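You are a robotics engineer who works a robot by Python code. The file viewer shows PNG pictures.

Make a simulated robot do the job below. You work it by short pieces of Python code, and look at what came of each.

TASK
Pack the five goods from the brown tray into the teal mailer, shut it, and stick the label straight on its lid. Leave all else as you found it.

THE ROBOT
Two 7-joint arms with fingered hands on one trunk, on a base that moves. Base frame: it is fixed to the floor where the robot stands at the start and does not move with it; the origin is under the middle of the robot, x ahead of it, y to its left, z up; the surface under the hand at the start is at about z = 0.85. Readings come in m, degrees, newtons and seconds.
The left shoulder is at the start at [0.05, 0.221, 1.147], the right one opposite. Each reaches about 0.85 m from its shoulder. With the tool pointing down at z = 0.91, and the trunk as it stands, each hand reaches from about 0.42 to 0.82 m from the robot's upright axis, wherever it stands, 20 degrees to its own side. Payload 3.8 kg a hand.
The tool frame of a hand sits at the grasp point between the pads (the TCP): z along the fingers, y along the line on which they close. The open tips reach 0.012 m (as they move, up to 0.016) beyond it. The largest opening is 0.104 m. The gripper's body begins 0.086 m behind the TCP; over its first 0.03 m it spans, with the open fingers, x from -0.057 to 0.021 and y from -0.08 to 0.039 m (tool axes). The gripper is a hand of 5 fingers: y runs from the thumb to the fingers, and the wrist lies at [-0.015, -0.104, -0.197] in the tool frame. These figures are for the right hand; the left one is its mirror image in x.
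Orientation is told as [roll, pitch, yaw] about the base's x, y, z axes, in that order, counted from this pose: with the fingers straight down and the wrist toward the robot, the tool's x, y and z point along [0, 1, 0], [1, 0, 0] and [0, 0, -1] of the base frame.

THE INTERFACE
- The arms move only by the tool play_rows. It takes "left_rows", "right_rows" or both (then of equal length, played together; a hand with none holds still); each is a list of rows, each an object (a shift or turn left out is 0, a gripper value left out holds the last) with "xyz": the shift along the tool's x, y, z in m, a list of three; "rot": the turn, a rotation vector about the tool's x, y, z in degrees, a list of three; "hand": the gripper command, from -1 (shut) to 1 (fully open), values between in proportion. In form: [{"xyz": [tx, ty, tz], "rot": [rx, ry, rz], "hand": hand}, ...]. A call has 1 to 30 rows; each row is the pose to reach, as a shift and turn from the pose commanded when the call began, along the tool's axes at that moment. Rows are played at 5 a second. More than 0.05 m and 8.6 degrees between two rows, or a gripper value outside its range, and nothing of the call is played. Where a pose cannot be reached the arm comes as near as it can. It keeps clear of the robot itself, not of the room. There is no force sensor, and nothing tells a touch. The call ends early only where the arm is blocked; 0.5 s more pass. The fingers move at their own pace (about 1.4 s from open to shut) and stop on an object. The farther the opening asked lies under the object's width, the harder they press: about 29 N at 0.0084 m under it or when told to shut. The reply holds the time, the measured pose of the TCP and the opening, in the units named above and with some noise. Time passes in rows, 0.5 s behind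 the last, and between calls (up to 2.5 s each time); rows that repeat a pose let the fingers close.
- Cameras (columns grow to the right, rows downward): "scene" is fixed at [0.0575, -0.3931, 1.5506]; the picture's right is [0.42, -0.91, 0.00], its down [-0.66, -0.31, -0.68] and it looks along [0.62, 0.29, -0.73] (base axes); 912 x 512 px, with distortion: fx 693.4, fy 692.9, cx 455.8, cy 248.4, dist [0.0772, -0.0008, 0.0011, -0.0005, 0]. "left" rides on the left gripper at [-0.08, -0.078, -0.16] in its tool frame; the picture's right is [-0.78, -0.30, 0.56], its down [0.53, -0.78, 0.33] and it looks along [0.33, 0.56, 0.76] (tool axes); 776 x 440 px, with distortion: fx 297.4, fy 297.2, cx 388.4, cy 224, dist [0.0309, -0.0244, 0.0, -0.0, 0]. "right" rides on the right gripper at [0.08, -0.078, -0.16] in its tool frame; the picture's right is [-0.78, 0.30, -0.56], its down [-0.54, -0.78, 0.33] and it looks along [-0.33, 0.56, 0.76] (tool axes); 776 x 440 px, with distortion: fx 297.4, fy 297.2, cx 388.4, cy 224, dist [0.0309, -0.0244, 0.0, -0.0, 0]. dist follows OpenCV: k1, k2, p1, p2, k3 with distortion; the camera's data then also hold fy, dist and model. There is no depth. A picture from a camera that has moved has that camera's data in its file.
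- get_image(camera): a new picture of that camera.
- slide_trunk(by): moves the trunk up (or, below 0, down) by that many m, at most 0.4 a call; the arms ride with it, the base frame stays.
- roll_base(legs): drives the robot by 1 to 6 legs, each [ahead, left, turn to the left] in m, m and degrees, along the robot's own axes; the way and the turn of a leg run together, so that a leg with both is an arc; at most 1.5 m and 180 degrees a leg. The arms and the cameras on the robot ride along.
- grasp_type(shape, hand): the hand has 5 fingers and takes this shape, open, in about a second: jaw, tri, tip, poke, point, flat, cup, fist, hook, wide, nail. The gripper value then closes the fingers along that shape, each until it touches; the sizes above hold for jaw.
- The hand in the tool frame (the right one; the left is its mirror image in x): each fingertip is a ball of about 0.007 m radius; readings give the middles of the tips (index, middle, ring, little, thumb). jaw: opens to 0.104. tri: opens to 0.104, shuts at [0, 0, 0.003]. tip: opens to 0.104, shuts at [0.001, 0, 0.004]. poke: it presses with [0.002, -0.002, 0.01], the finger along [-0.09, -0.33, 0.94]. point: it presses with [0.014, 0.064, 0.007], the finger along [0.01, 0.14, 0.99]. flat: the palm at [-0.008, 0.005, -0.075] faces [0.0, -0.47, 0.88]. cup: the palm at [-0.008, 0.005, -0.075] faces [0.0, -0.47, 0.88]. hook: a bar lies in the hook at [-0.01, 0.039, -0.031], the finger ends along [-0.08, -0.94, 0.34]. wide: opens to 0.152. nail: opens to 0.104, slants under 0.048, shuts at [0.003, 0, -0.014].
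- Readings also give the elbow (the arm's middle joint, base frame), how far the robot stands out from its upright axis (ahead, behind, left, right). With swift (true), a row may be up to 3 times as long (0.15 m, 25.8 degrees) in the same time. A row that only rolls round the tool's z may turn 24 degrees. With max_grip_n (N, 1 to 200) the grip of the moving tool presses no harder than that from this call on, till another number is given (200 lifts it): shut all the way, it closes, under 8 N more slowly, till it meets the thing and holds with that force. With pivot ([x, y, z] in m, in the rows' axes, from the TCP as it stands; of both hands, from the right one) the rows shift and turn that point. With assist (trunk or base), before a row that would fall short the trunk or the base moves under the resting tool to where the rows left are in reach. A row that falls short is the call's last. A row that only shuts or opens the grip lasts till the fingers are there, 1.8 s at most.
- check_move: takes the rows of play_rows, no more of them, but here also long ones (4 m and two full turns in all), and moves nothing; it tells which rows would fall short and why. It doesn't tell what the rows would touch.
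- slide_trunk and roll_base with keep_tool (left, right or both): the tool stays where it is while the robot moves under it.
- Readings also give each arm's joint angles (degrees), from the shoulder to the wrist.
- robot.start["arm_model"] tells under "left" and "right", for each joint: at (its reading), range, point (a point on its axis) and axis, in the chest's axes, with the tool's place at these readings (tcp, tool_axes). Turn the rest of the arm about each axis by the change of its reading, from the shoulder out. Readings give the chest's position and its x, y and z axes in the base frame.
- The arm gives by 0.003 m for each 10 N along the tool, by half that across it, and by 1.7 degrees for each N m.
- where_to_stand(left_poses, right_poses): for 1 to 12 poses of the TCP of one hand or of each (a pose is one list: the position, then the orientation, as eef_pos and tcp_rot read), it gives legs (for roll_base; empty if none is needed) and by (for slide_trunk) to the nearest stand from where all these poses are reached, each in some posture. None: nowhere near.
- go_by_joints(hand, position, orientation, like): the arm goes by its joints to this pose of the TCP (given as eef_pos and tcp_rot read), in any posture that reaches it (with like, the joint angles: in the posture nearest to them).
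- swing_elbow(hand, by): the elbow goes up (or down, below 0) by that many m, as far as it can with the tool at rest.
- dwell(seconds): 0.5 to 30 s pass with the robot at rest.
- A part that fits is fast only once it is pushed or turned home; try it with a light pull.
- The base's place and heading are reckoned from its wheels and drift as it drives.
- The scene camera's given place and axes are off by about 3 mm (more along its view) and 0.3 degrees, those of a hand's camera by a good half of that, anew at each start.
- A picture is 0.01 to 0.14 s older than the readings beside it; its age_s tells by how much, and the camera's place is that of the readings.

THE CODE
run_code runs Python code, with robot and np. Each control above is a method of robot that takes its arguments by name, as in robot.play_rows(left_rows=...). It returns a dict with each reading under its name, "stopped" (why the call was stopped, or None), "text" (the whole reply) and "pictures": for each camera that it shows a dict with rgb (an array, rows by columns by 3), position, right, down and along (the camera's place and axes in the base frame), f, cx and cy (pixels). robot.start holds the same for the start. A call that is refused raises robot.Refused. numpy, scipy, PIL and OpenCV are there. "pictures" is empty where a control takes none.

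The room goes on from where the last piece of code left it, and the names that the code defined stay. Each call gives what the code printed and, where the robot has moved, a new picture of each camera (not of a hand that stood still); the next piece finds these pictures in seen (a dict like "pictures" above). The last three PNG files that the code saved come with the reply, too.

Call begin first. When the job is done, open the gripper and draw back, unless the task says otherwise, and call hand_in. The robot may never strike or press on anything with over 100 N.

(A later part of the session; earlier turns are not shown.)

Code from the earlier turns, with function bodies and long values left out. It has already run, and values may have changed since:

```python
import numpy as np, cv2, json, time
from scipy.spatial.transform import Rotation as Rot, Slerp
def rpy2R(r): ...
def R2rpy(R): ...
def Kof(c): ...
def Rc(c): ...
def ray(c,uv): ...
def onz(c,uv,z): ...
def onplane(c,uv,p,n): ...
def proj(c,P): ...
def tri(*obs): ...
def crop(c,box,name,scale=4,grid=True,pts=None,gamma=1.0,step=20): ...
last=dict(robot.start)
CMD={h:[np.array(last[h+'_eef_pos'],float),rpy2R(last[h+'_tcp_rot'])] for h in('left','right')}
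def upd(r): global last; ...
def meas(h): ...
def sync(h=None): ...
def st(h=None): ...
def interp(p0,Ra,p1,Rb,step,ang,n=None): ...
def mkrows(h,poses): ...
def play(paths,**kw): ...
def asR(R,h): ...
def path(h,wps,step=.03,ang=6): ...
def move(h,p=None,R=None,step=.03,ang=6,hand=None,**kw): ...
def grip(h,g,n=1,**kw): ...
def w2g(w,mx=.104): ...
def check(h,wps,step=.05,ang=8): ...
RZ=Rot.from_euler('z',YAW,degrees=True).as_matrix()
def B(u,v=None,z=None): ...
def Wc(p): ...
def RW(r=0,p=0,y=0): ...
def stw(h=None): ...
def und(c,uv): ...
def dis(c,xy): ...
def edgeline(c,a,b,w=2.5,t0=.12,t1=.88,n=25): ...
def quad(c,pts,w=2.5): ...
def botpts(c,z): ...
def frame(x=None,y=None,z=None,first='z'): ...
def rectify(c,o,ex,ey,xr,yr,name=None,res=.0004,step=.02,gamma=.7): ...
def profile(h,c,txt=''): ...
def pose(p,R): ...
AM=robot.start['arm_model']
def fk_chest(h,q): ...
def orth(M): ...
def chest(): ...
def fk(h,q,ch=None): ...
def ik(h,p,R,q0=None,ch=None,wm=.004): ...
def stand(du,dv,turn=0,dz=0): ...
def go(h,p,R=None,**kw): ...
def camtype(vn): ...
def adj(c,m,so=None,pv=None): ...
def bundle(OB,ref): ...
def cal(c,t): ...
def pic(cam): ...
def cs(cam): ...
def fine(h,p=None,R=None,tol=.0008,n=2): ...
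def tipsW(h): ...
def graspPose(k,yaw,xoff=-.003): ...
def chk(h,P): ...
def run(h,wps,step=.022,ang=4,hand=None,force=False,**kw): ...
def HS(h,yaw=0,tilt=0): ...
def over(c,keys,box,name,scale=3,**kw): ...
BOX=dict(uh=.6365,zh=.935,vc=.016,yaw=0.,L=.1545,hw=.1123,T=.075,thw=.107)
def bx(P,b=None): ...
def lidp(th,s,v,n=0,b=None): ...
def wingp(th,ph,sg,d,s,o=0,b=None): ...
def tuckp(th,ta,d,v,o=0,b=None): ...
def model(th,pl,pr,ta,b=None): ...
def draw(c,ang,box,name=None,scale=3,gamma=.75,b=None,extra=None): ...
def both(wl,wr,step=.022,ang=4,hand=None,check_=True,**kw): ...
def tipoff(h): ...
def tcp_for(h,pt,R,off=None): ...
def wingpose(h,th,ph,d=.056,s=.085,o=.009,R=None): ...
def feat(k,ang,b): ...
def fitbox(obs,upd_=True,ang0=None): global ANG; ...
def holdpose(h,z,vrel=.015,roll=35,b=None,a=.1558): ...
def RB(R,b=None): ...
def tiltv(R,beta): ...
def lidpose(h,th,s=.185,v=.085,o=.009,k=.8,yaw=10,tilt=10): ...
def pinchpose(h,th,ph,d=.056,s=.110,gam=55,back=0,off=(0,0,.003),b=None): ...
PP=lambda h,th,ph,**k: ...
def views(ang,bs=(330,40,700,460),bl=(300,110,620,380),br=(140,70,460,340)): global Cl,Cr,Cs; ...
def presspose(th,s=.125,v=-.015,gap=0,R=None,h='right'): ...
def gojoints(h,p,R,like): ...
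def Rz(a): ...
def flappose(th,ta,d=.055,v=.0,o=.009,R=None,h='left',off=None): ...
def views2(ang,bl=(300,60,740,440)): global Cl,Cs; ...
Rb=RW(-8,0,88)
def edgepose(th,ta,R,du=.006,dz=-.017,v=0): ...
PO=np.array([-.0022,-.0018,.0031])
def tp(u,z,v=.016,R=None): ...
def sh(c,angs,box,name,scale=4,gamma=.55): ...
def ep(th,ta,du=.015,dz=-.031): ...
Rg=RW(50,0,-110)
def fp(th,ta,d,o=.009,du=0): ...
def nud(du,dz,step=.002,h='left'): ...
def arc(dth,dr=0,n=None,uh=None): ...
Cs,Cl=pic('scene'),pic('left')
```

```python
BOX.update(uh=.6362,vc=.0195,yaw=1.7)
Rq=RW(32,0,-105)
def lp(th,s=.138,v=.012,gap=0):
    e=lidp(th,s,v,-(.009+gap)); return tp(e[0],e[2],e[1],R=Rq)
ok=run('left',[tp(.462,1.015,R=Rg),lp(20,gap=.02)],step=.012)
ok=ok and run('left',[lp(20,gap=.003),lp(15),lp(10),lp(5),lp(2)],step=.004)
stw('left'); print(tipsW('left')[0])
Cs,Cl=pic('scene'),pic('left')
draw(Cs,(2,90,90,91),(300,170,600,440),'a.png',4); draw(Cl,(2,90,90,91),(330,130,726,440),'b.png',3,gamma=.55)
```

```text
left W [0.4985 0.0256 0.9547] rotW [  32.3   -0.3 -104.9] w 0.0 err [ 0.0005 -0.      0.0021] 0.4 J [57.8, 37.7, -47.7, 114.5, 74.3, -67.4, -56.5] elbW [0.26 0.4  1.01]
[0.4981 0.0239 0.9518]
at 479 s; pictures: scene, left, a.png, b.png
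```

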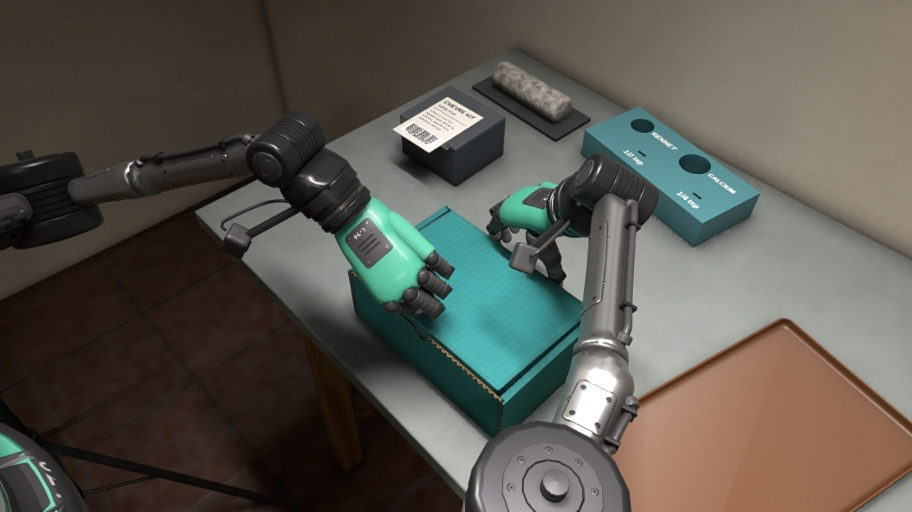

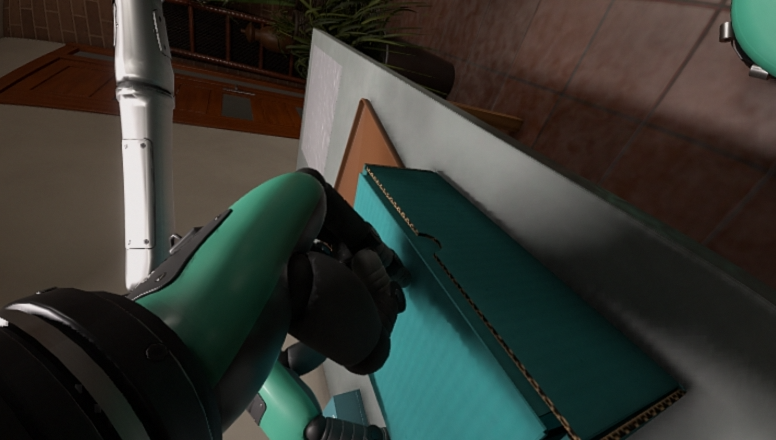

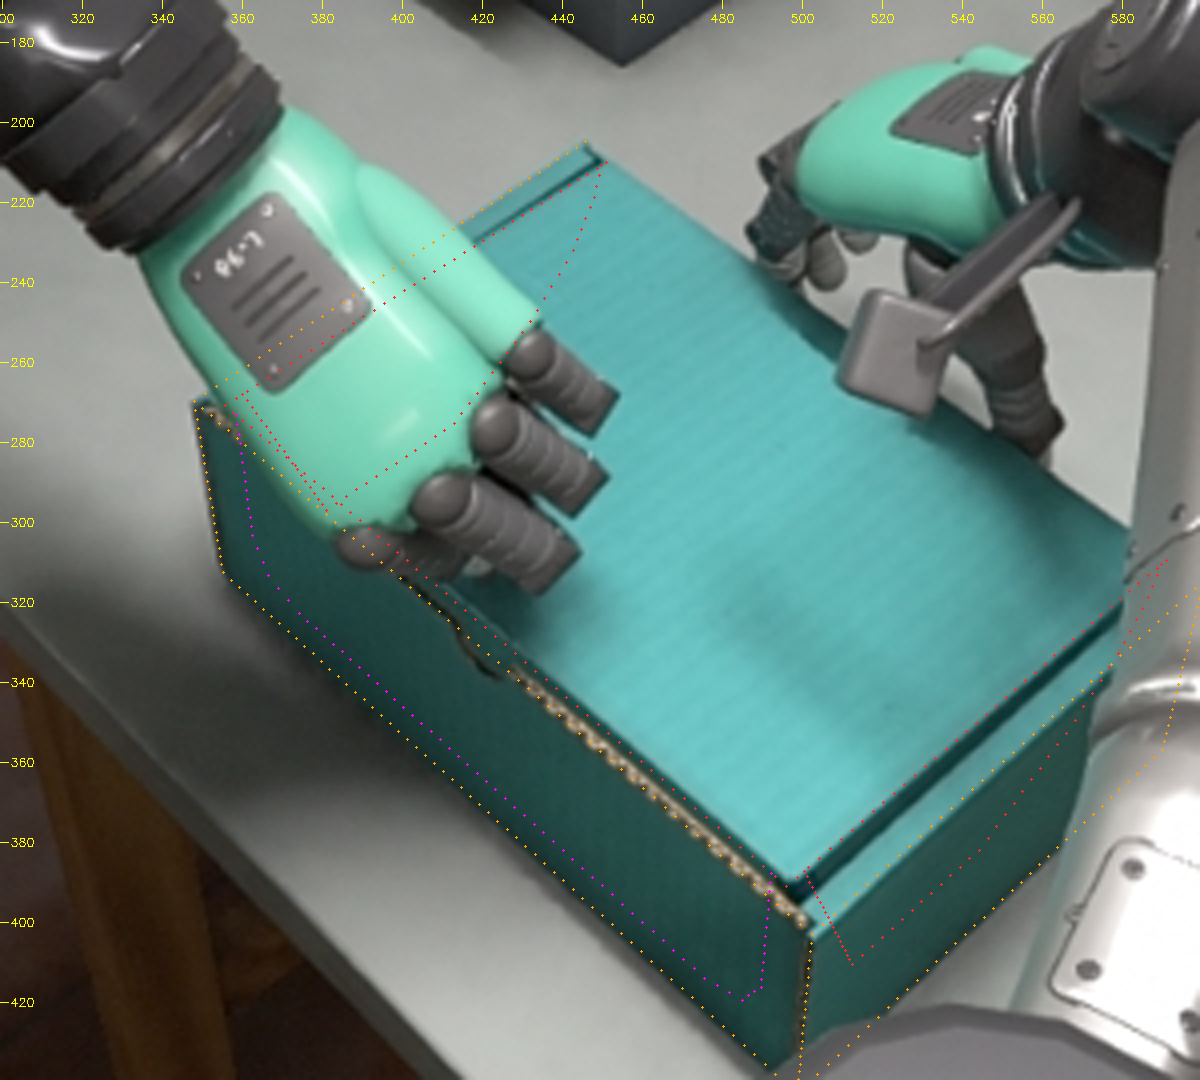

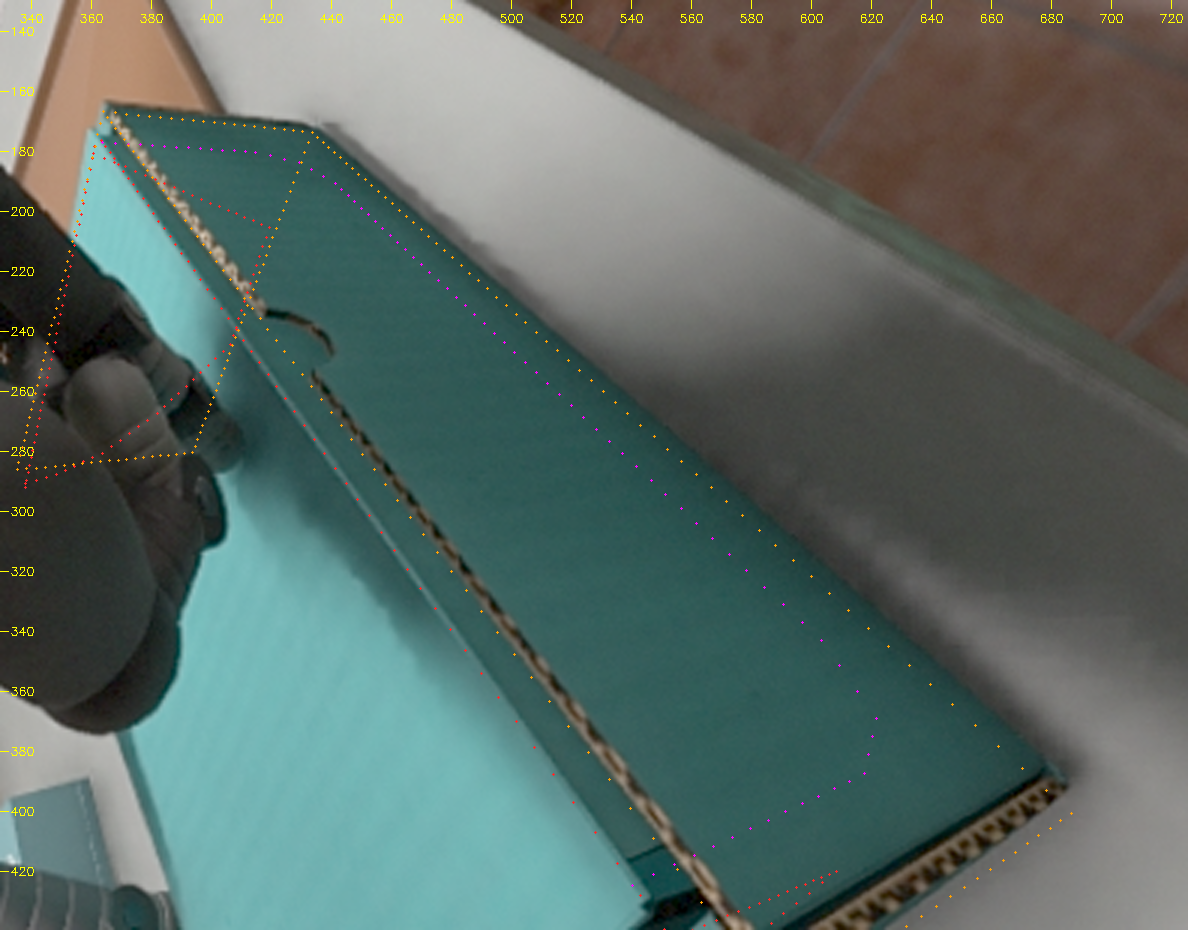

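```python
for k in range(4):
    nud(0,-.003,step=.003); e=Wc(meas('left')[0]-CMD['left'][0]); print(tipsW('left')[0], e.round(4), last['left_fingertips'][0])
    if e[2]>.0052: break
Cs,Cl=pic('scene'),pic('left')
draw(Cs,(0,90,90,90),(300,170,600,440),'a.png',4); crop(Cl,(330,130,726,440),'b.png',3,gamma=.55)
```

```text
[0.4985 0.0245 0.9477] [ 0.     -0.0008  0.0018] [-0.0016, 0.0002, 0.0034]
[0.4987 0.0249 0.9452] [ 0.0003 -0.0004  0.0023] [-0.0016, 0.0002, 0.0034]
[0.4981 0.0261 0.9424] [-0.0001 -0.0011  0.0022] [-0.0021, -0.0016, 0.0027]
[0.4976 0.0254 0.9405] [-0.0004 -0.0003  0.0034] [-0.0019, -0.0001, 0.0029]
at 481 s; pictures: scene, left, a.png, b.png
```

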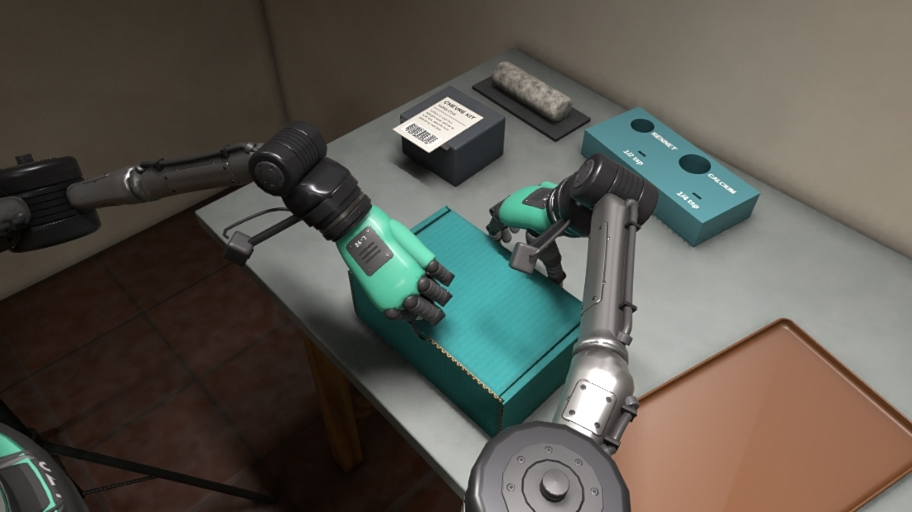

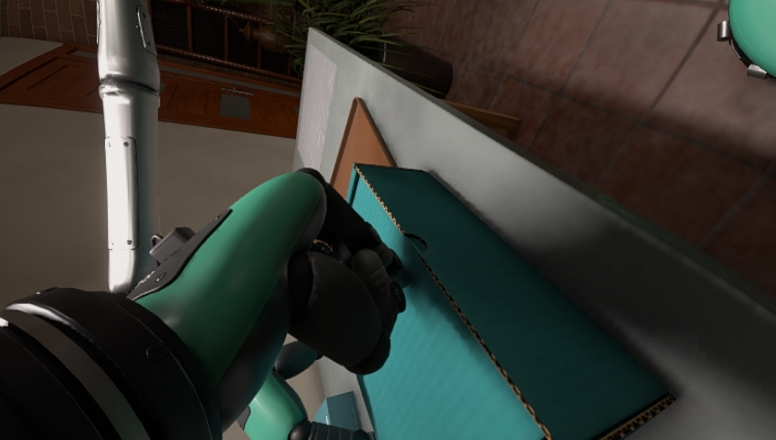

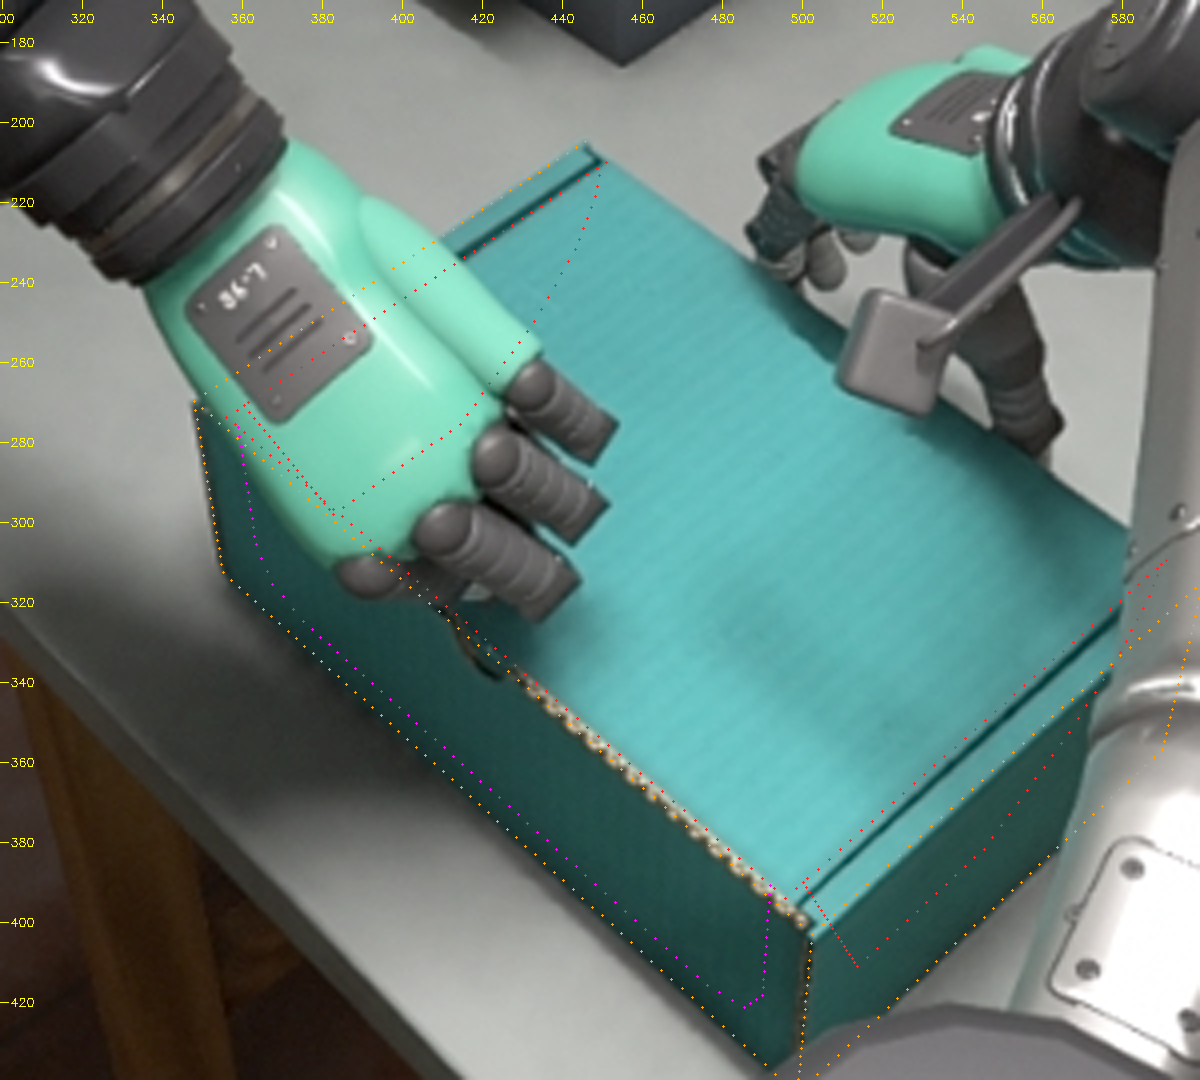

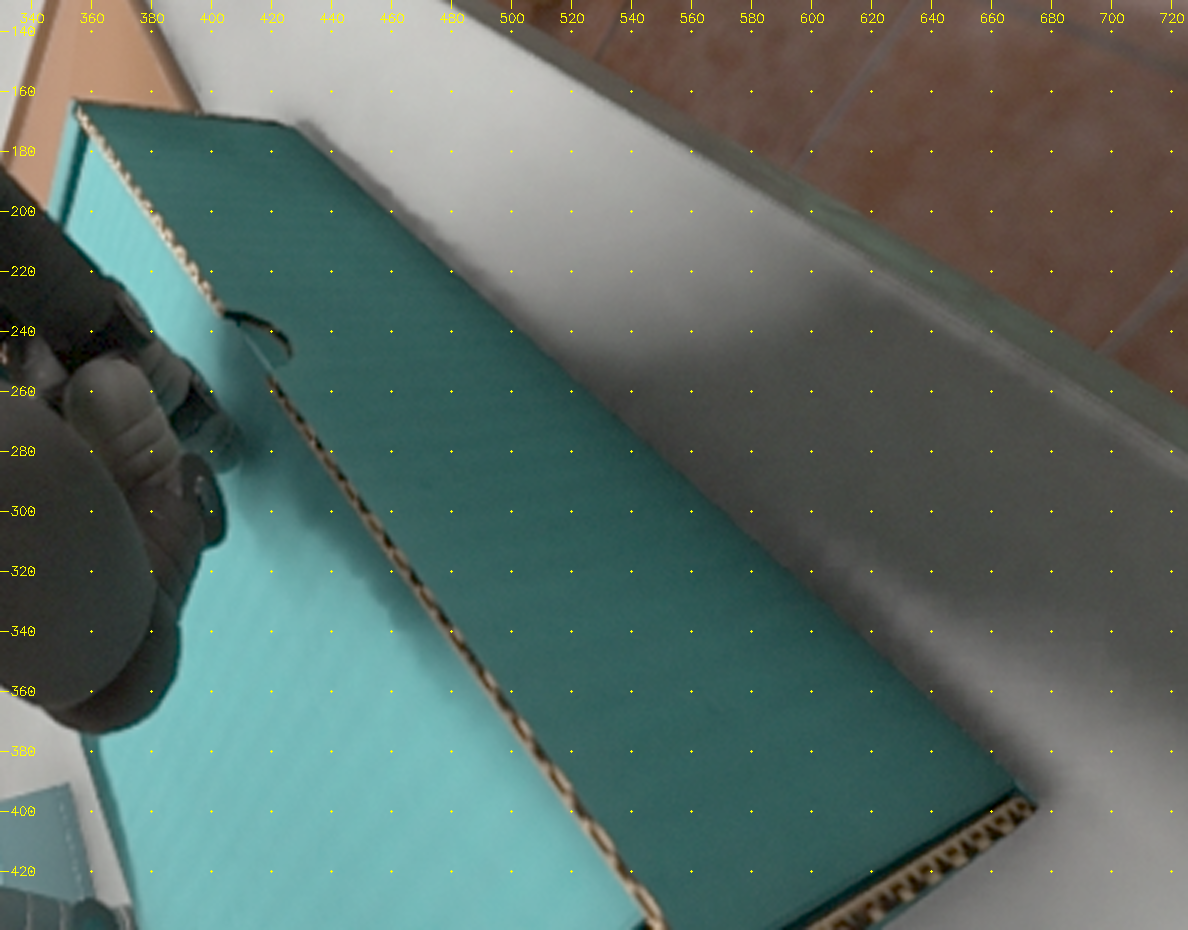

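```python
nud(0,-.0022,step=.003); upd(robot.dwell(seconds=4)); e=Wc(meas('left')[0]-CMD['left'][0]); print(tipsW('left')[0], e.round(4))
nud(0,.012,step=.003); nud(-.01,.03,step=.01)
upd(robot.dwell(seconds=5))
Cs,Cl=pic('scene'),pic('left')
draw(Cs,(0,90,90,90),(300,170,600,440),'a.png',4); crop(Cl,(330,130,726,440),'b.png',3,gamma=.55)
```

```text
[0.4978 0.0252 0.9402] [-0.0002 -0.0005  0.0053]
at 493 s; pictures: scene, left, a.png, b.png
```

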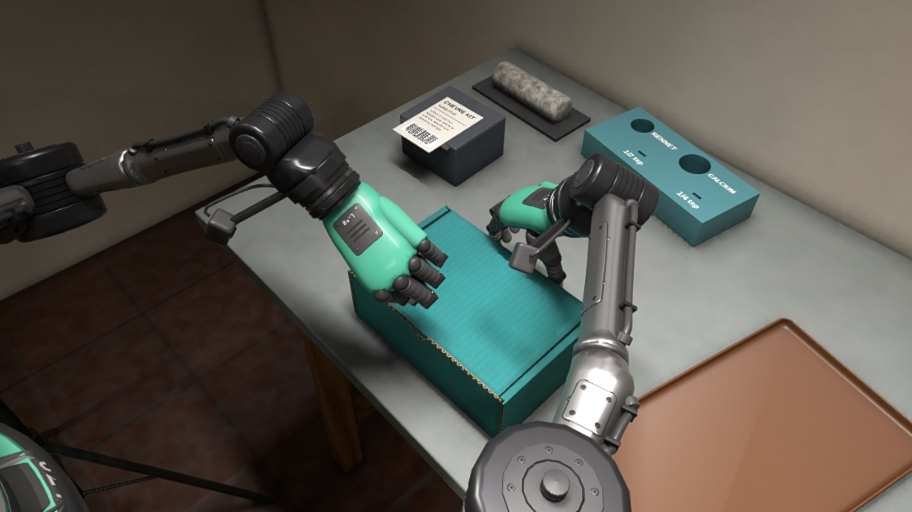

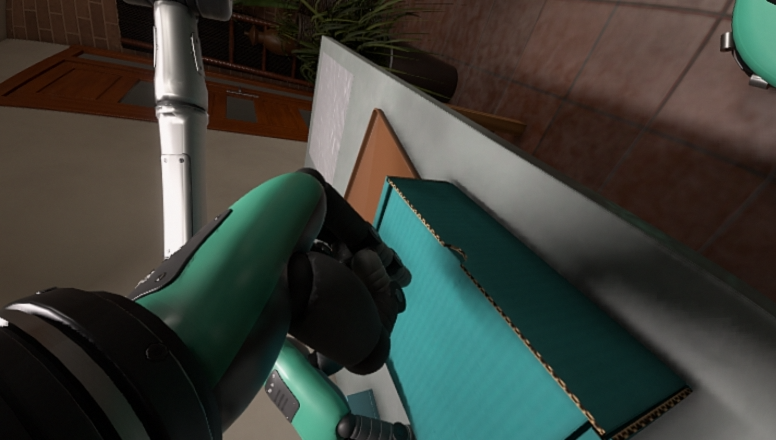

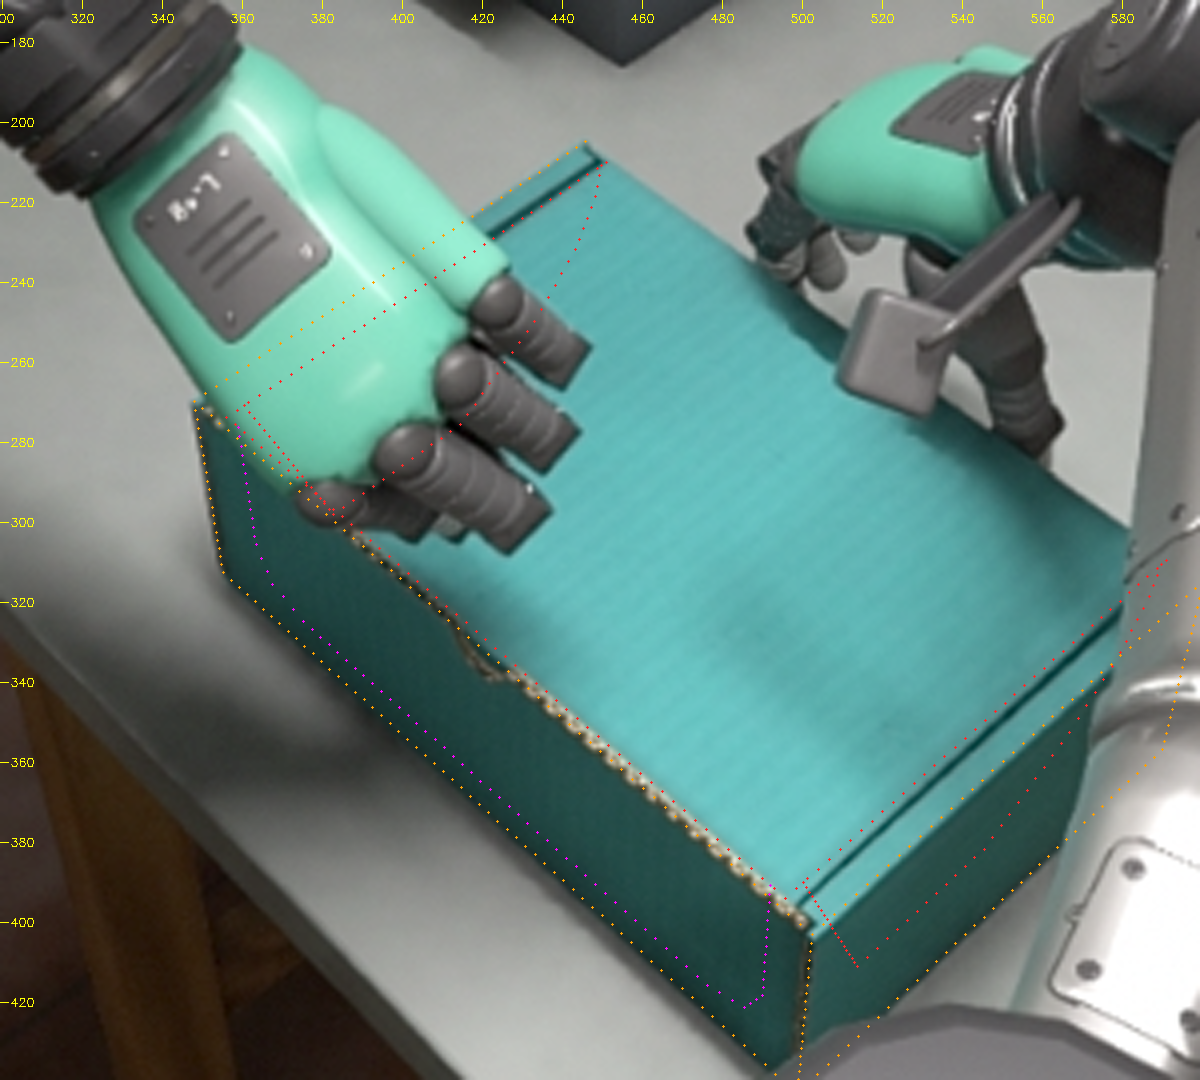

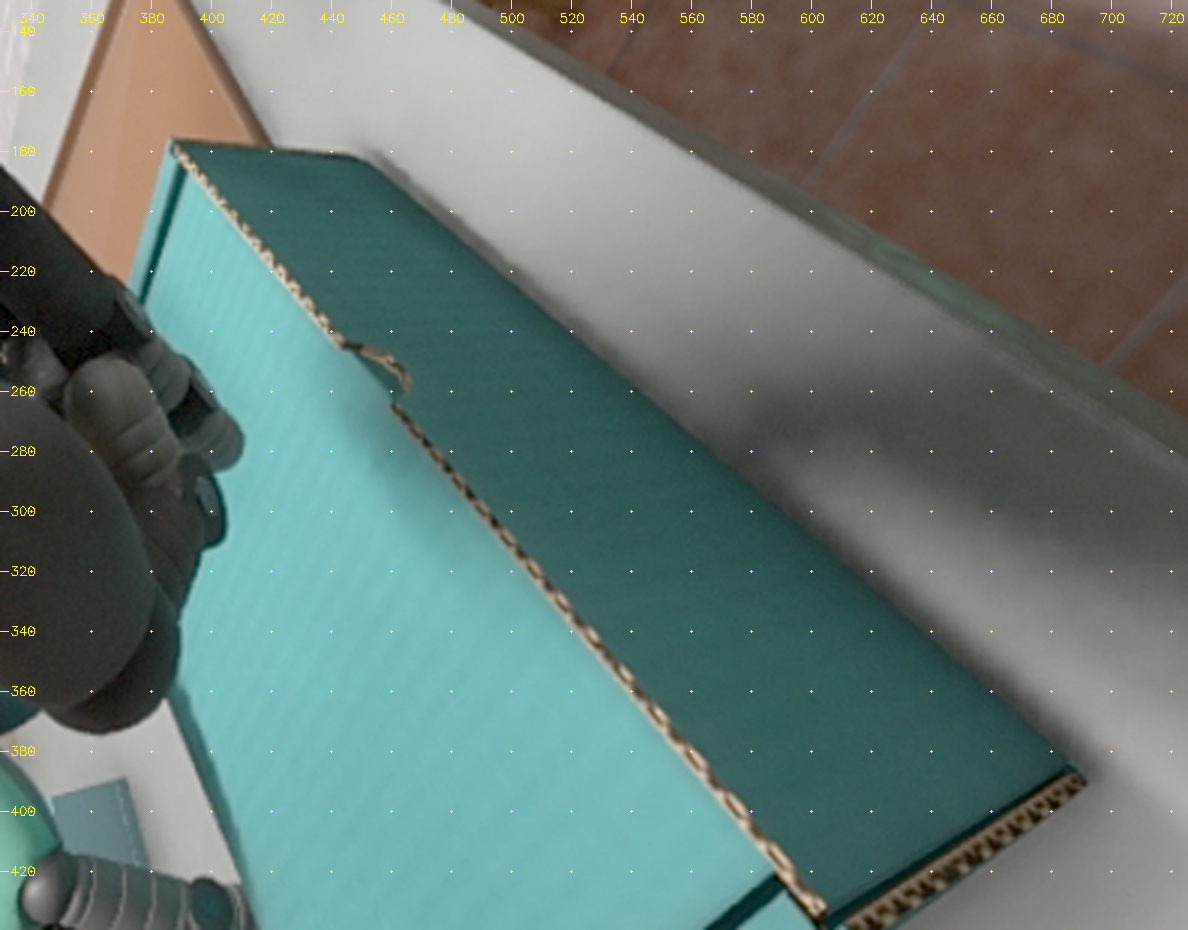

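```python
run('right',[(np.array([.664,.018,.918]),Rb),(np.array([.655,.018,.99]),Rb),(np.array([.60,-.10,1.04]),RW(0,0,70))])
def SUP(yaw=0,tilt=0,h='left'):
    "thumb on top, fingers below; z along +u turned by yaw; tilt>0 dips the tips"
    a,t=np.radians([yaw,tilt]); z=np.array([np.cos(a)*np.cos(t),np.sin(a)*np.cos(t),-np.sin(t)]); y=np.array([-np.cos(a)*np.sin(t),-np.sin(a)*np.sin(t),-np.cos(t)])
    return RZ@frame(y=y,z=z)
rng=np.random.default_rng(0); rg=np.array(AM['left']['range']); print(rg)
for yaw in (0,-20,-35):
    sols=[]
    for k in range(25):
        q0=rng.uniform(rg[:,0]*.8,rg[:,1]*.8)
        q,e,m,pts=ik('left',B([.703,.286,.926]),SUP(yaw),q0)
        if e<.001:
            q2,e2,m2,pts2=ik('left',B([.515,.019,.965]),SUP(yaw,15),q)
            key=tuple((q/25).round())
            if key not in [s[0] for s in sols]: sols.append((key,q.round(0),round(m),q2.round(0),round(e2,4),round(m2)))
    print('yaw',yaw)
    for s in sols: print('  ',s[1:])
stw()
```

```text
[[ -66.  170.]
 [ -23.  147.]
 [-147.  147.]
 [   2.  144.]
 [-164.  164.]
 [-115.  115.]
 [-172.  172.]]
yaw 0
   (array([  63.,   52.,  -62.,   96., -150.,   51.,   52.]), 14, array([ 112.,   22., -107.,  118., -122.,   79.,  102.]), np.float64(0.0001), 26)
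   (array([  59.,   51.,  -57.,   96.,   29.,  -53., -131.]), 41, array([ 107.,   23., -102.,  118.,   55.,  -83.,  -81.]), np.float64(0.0), 26)
   (array([ 34.,  -9.,  12.,  96.,  -2., -68., 165.]), 7, array([ 11., -22., -27., 127., -26., -96., 171.]), np.float64(0.0655), 1)
   (array([  74.,   55.,  -77.,   96., -148.,   48.,   59.]), 16, array([ 112.,   22., -107.,  118., -122.,   79.,  102.]), np.float64(0.0001), 26)
   (array([  80.,   55.,  -84.,   96.,   32.,  -46., -117.]), 48, array([ 107.,   23., -102.,  118.,   55.,  -83.,  -81.]), np.float64(0.0), 26)
yaw -20
   (array([ 123.,  -17.,  146.,   91.,  129.,   52., -120.]), 1, array([ 132.,  -22.,  146.,   98.,   96.,   86., -105.]), np.float64(0.2041), 1)
   (array([  69.,   59.,  -70.,   91., -118.,   33.,   17.]), 46, array([ 102.,   36.,  -99.,  124., -128.,   71.,   76.]), np.float64(0.0001), 20)
   (array([ -60.,  129.,   40.,   91., -127.,    9.,   57.]), 6, array([ -65.,  146.,   70.,  125., -124.,   62.,   82.]), np.float64(0.0028), 1)
   (array([ 36.,   3.,  14.,  91.,  25., -74., 147.]), 25, array([  16.,  -22.,  -25.,  125.,  -18., -101.,  171.]), np.float64(0.0068), 1)
   (array([  55.,   55.,  -50.,   91., -122.,   40.,   11.]), 42, array([ 102.,   36.,  -99.,  124., -128.,   71.,   76.]), np.float64(0.0001), 20)
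yaw -35
   (array([ 39.,  16.,   7.,  82.,  47., -75., 138.]), 34, array([  23.,  -10.,  -22.,  125.,    5., -105.,  170.]), np.float64(0.0002), 2)
   (array([ 49.,  50., -36.,  82.,  81., -48., 153.]), 19, array([  23.,  -10.,  -22.,  125.,    5., -105.,  170.]), np.float64(0.0002), 2)
   (array([ 67.,  58., -65.,  82., -84.,  35., -27.]), 62, array([  93.,   44.,  -90.,  125., -124.,   64.,   52.]), np.float64(0.0001), 19)
   (array([-57., 132.,  32.,  82.,  12.,  15., -86.]), 9, array([ -53.,  144.,   57.,  125., -118.,   43.,   68.]), np.float64(0.0002), 3)
   (array([ 60.,  56., -55.,  82., -89.,  39., -26.]), 62, array([  93.,   44.,  -90.,  125., -124.,   64.,   52.]), np.float64(0.0001), 19)
   (array([ 52.,  52., -41.,  82.,  83., -45., 153.]), 19, array([  23.,  -10.,  -22.,  125.,    5., -105.,  170.]), np.float64(0.0002), 2)
left W [0.4883 0.0255 0.9812] rotW [  32.1   -0.4 -104.9] w 0.0 err [ 0.0003 -0.0001  0.0008] 0.4 J [60.6, 37.6, -46.0, 117.1, 75.7, -70.7, -52.9] elbW [0.27 0.4  1.01]
right W [ 0.5997 -0.1014  1.04  ] rotW [ 0.1 -0.2 70.5] w 0.0858 err [-0.0003 -0.0014  0.    ] 0.5 J [107.4, 41.4, -88.2, 77.0, 116.2, -68.4, -36.3] elbW [ 0.3  -0.38  1.19]
at 496 s; pictures: scene, right
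```

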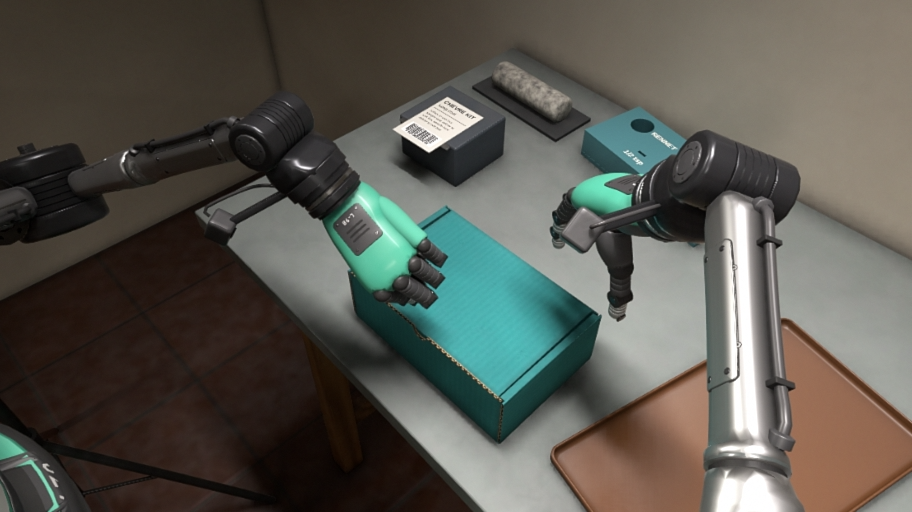

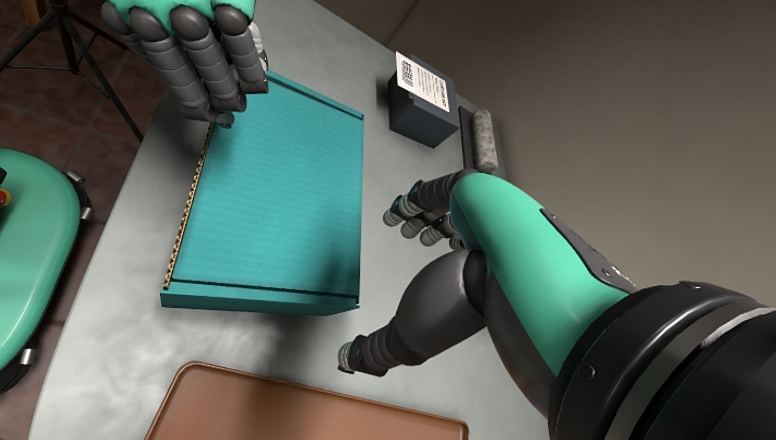

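```python
ok=run('left',[(np.array([.50,.08,1.04]),Rq),(np.array([.58,.25,1.04]),SUP(0,10))],step=.03,ang=6)
stw('left')
if ok:
    r=upd(robot.grasp_type(shape='tip',hand='left')); print(r['stopped'])
    ok=run('left',[(np.array([.63,.283,.975]),SUP(3,0))],hand=w2g(.03))
    grip('left',w2g(.03),2); stw('left'); print(last['left_fingertips'])
Cs,Cl=pic('scene'),pic('left')
crop(Cl,(0,0,776,440),'b.png',2,gamma=.7,step=40)
```

```text
left W [0.5795 0.2512 1.0423] rotW [   0.2   80.2 -179.9] w 0.0 err [-0.0005  0.0012  0.0023] 0.2 J [72.4, 62.6, -55.5, 124.0, 50.9, -80.6, -125.2] elbW [0.21 0.49 1.09]
None
left W [0.6289 0.2841 0.9775] rotW [  12.    89.7 -164.5] w 0.0273 err [-0.0011  0.0011  0.0025] 0.6 J [63.9, 62.6, -62.0, 116.0, 30.5, -63.2, -118.3] elbW [0.19 0.49 1.07]
[[-0.0004, 0.0208, 0.0033], [0.0086, -0.0038, -0.0474], [0.0255, -0.0063, -0.055], [0.0373, -0.008, -0.0622], [0.0004, -0.0239, 0.0031]]
at 503 s; pictures: scene, left, b.png
```

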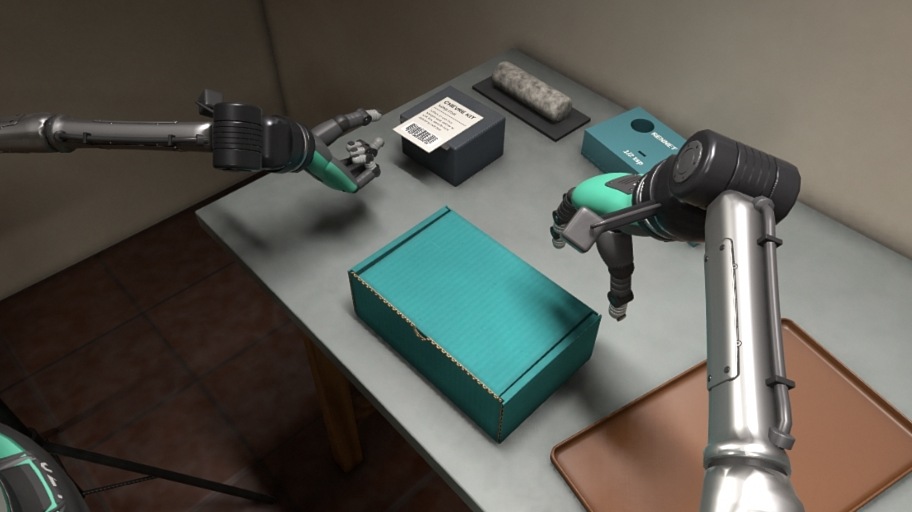

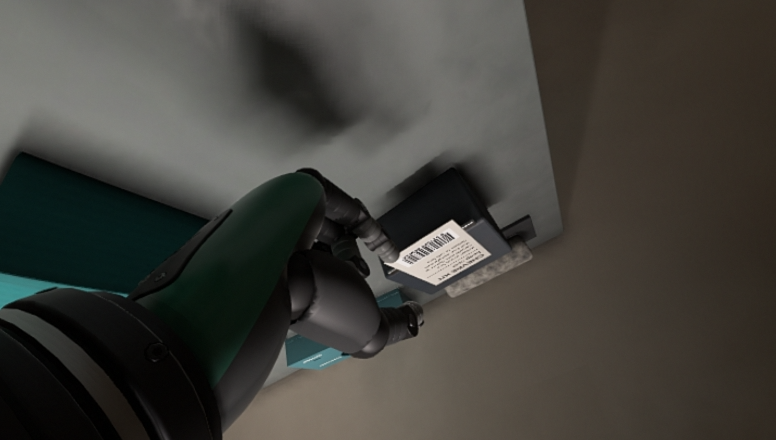

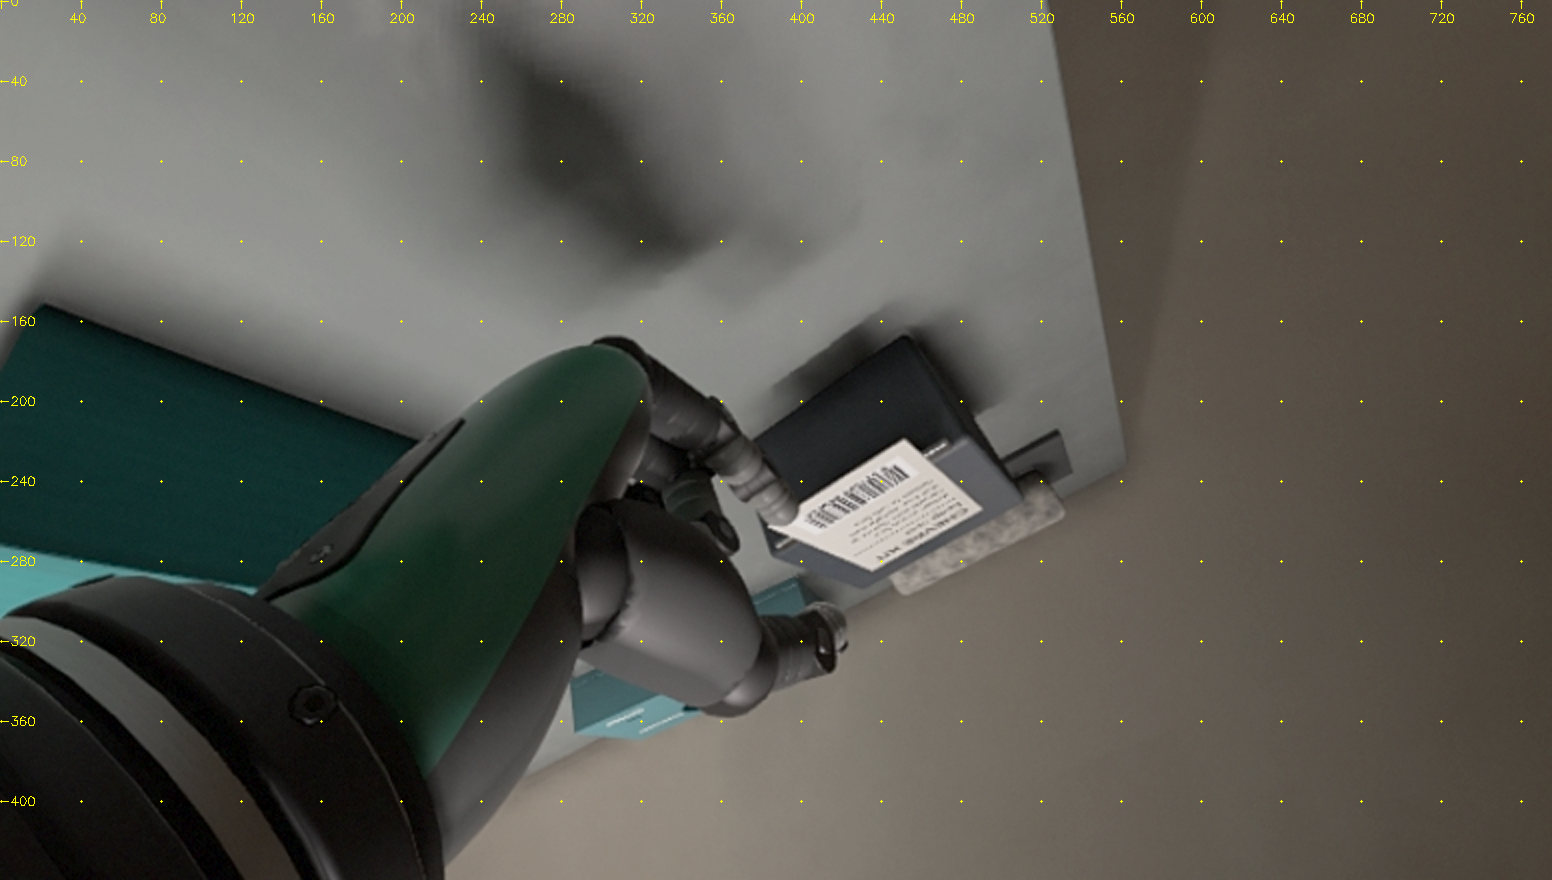

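```python
LB=np.array([(0.8041,0.3292,0.9274),(0.8084,0.2534,0.927),(0.6959,0.2472,0.9254),(0.6911,0.3234,0.9259)])
Cr=pic('right')
crop(Cl,(370,190,520,300),'b.png',9,pts=proj(Cl,LB@RZ.T),gamma=.7,step=10)
crop(Cs,(380,80,520,190),'a.png',9,pts=proj(Cs,LB@RZ.T),gamma=.7,step=10)
crop(Cr,(375,40,475,150),'c.png',9,pts=proj(Cr,LB@RZ.T),gamma=.7,step=10)
import inspect; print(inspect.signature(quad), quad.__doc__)
```

```text
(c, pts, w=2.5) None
at 503 s; pictures: b.png, a.png, c.png
```

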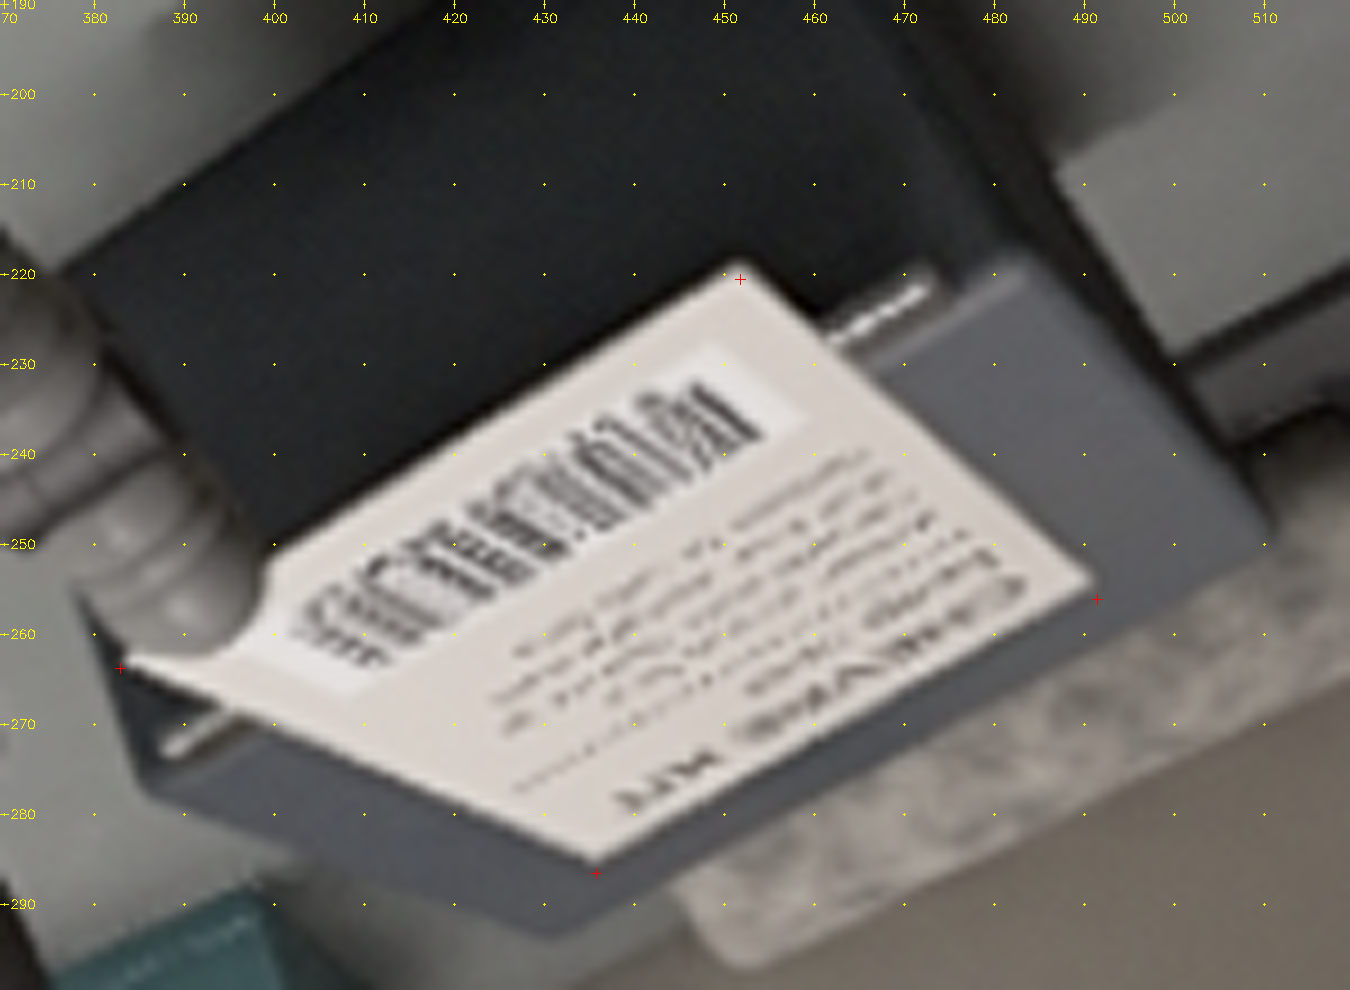

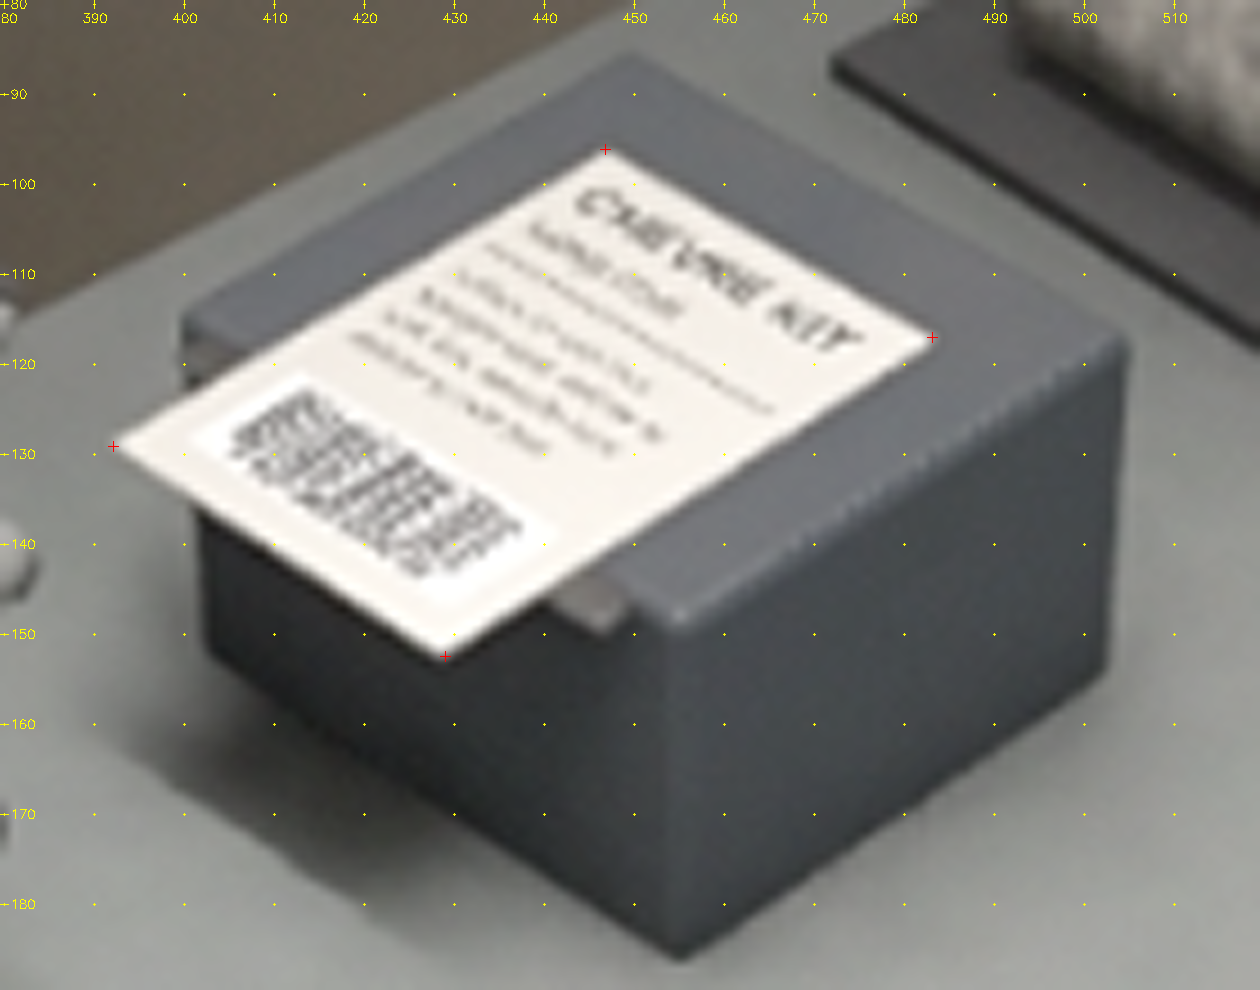

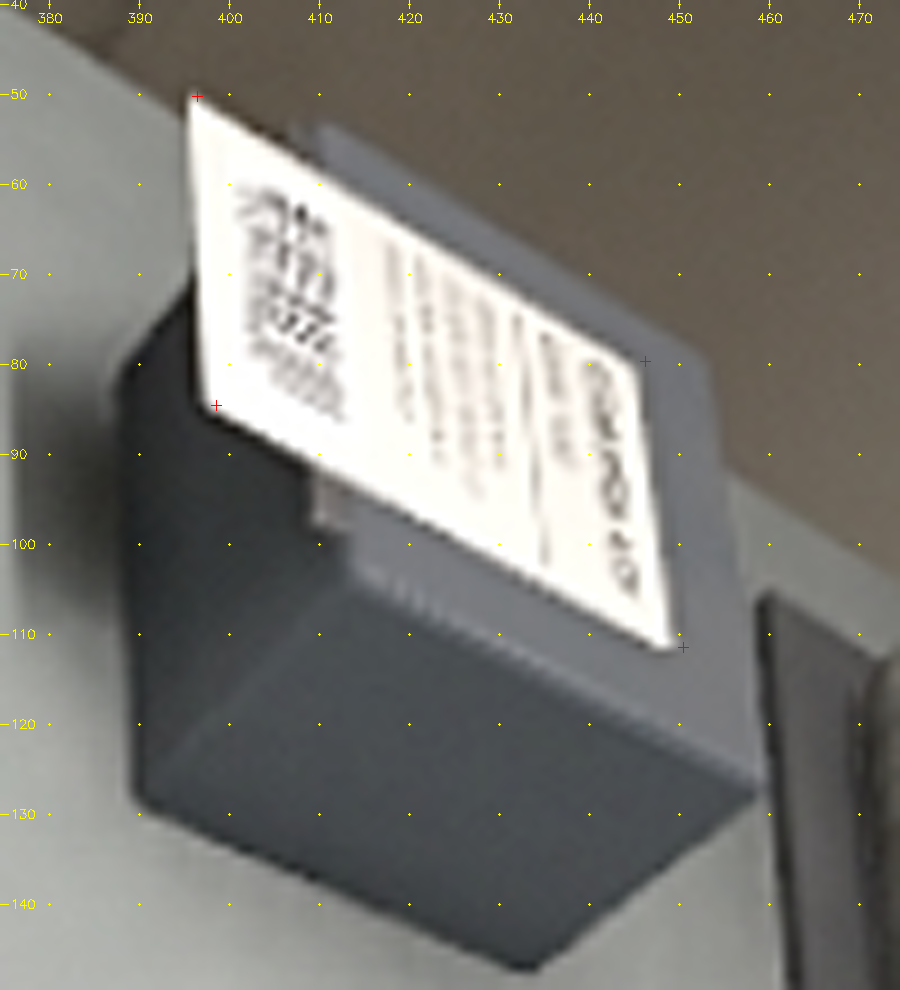

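```python
obs={'nl':[(Cs,(391.8,129.2)),(Cl,(451.6,218.2)),(Cr,(395.3,50))],'nr':[(Cs,(429,152.7)),(Cr,(397.3,85)),(Cl,(382.3,262.5))],'fr':[(Cs,(483.3,117.2)),(Cl,(435.8,285.3)),(Cr,(449.3,112))],'fl':[(Cs,(446.8,95.8)),(Cl,(491.2,254)),(Cr,(445.2,79.5))],
 'lipR':[(Cs,(446.5,149)),(Cl,(388,273)),(Cr,(409.5,97.5))],'prR':[(Cs,(455,148.5)),(Cl,(385.5,277.5)),(Cr,(413.5,103.5))]}
for k,o in obs.items():
    P,e=tri(*o); P2,e2=tri(*[q for q in o if q[0] is not Cr]); print(k,Wc(P).round(4),e,Wc(P2).round(4))
print('lipL',Wc(onz(Cl,(472.5,221),.922)))
```

```text
nl [0.6903 0.3243 0.9247] [0.001, 0.0003, 0.0007] [0.6911 0.3244 0.9244]
nr [0.6954 0.2472 0.9242] [0.0009, 0.0009, 0.0] [0.6959 0.2472 0.9243]
fr [0.8087 0.2539 0.9253] [0.0009, 0.0002, 0.0011] [0.8094 0.2539 0.9255]
fl [0.8041 0.3304 0.9259] [0.0014, 0.0009, 0.0009] [0.8054 0.3305 0.9255]
lipR [0.7207 0.2377 0.923 ] [0.0006, 0.0007, 0.0012] [0.7208 0.2379 0.9236]
prR [0.7293 0.2299 0.9226] [0.0016, 0.0003, 0.0013] [0.7298 0.23   0.923 ]
lipL [0.718  0.3363 0.922 ]
at 503 s; pictures: none, as the robot has not moved
```

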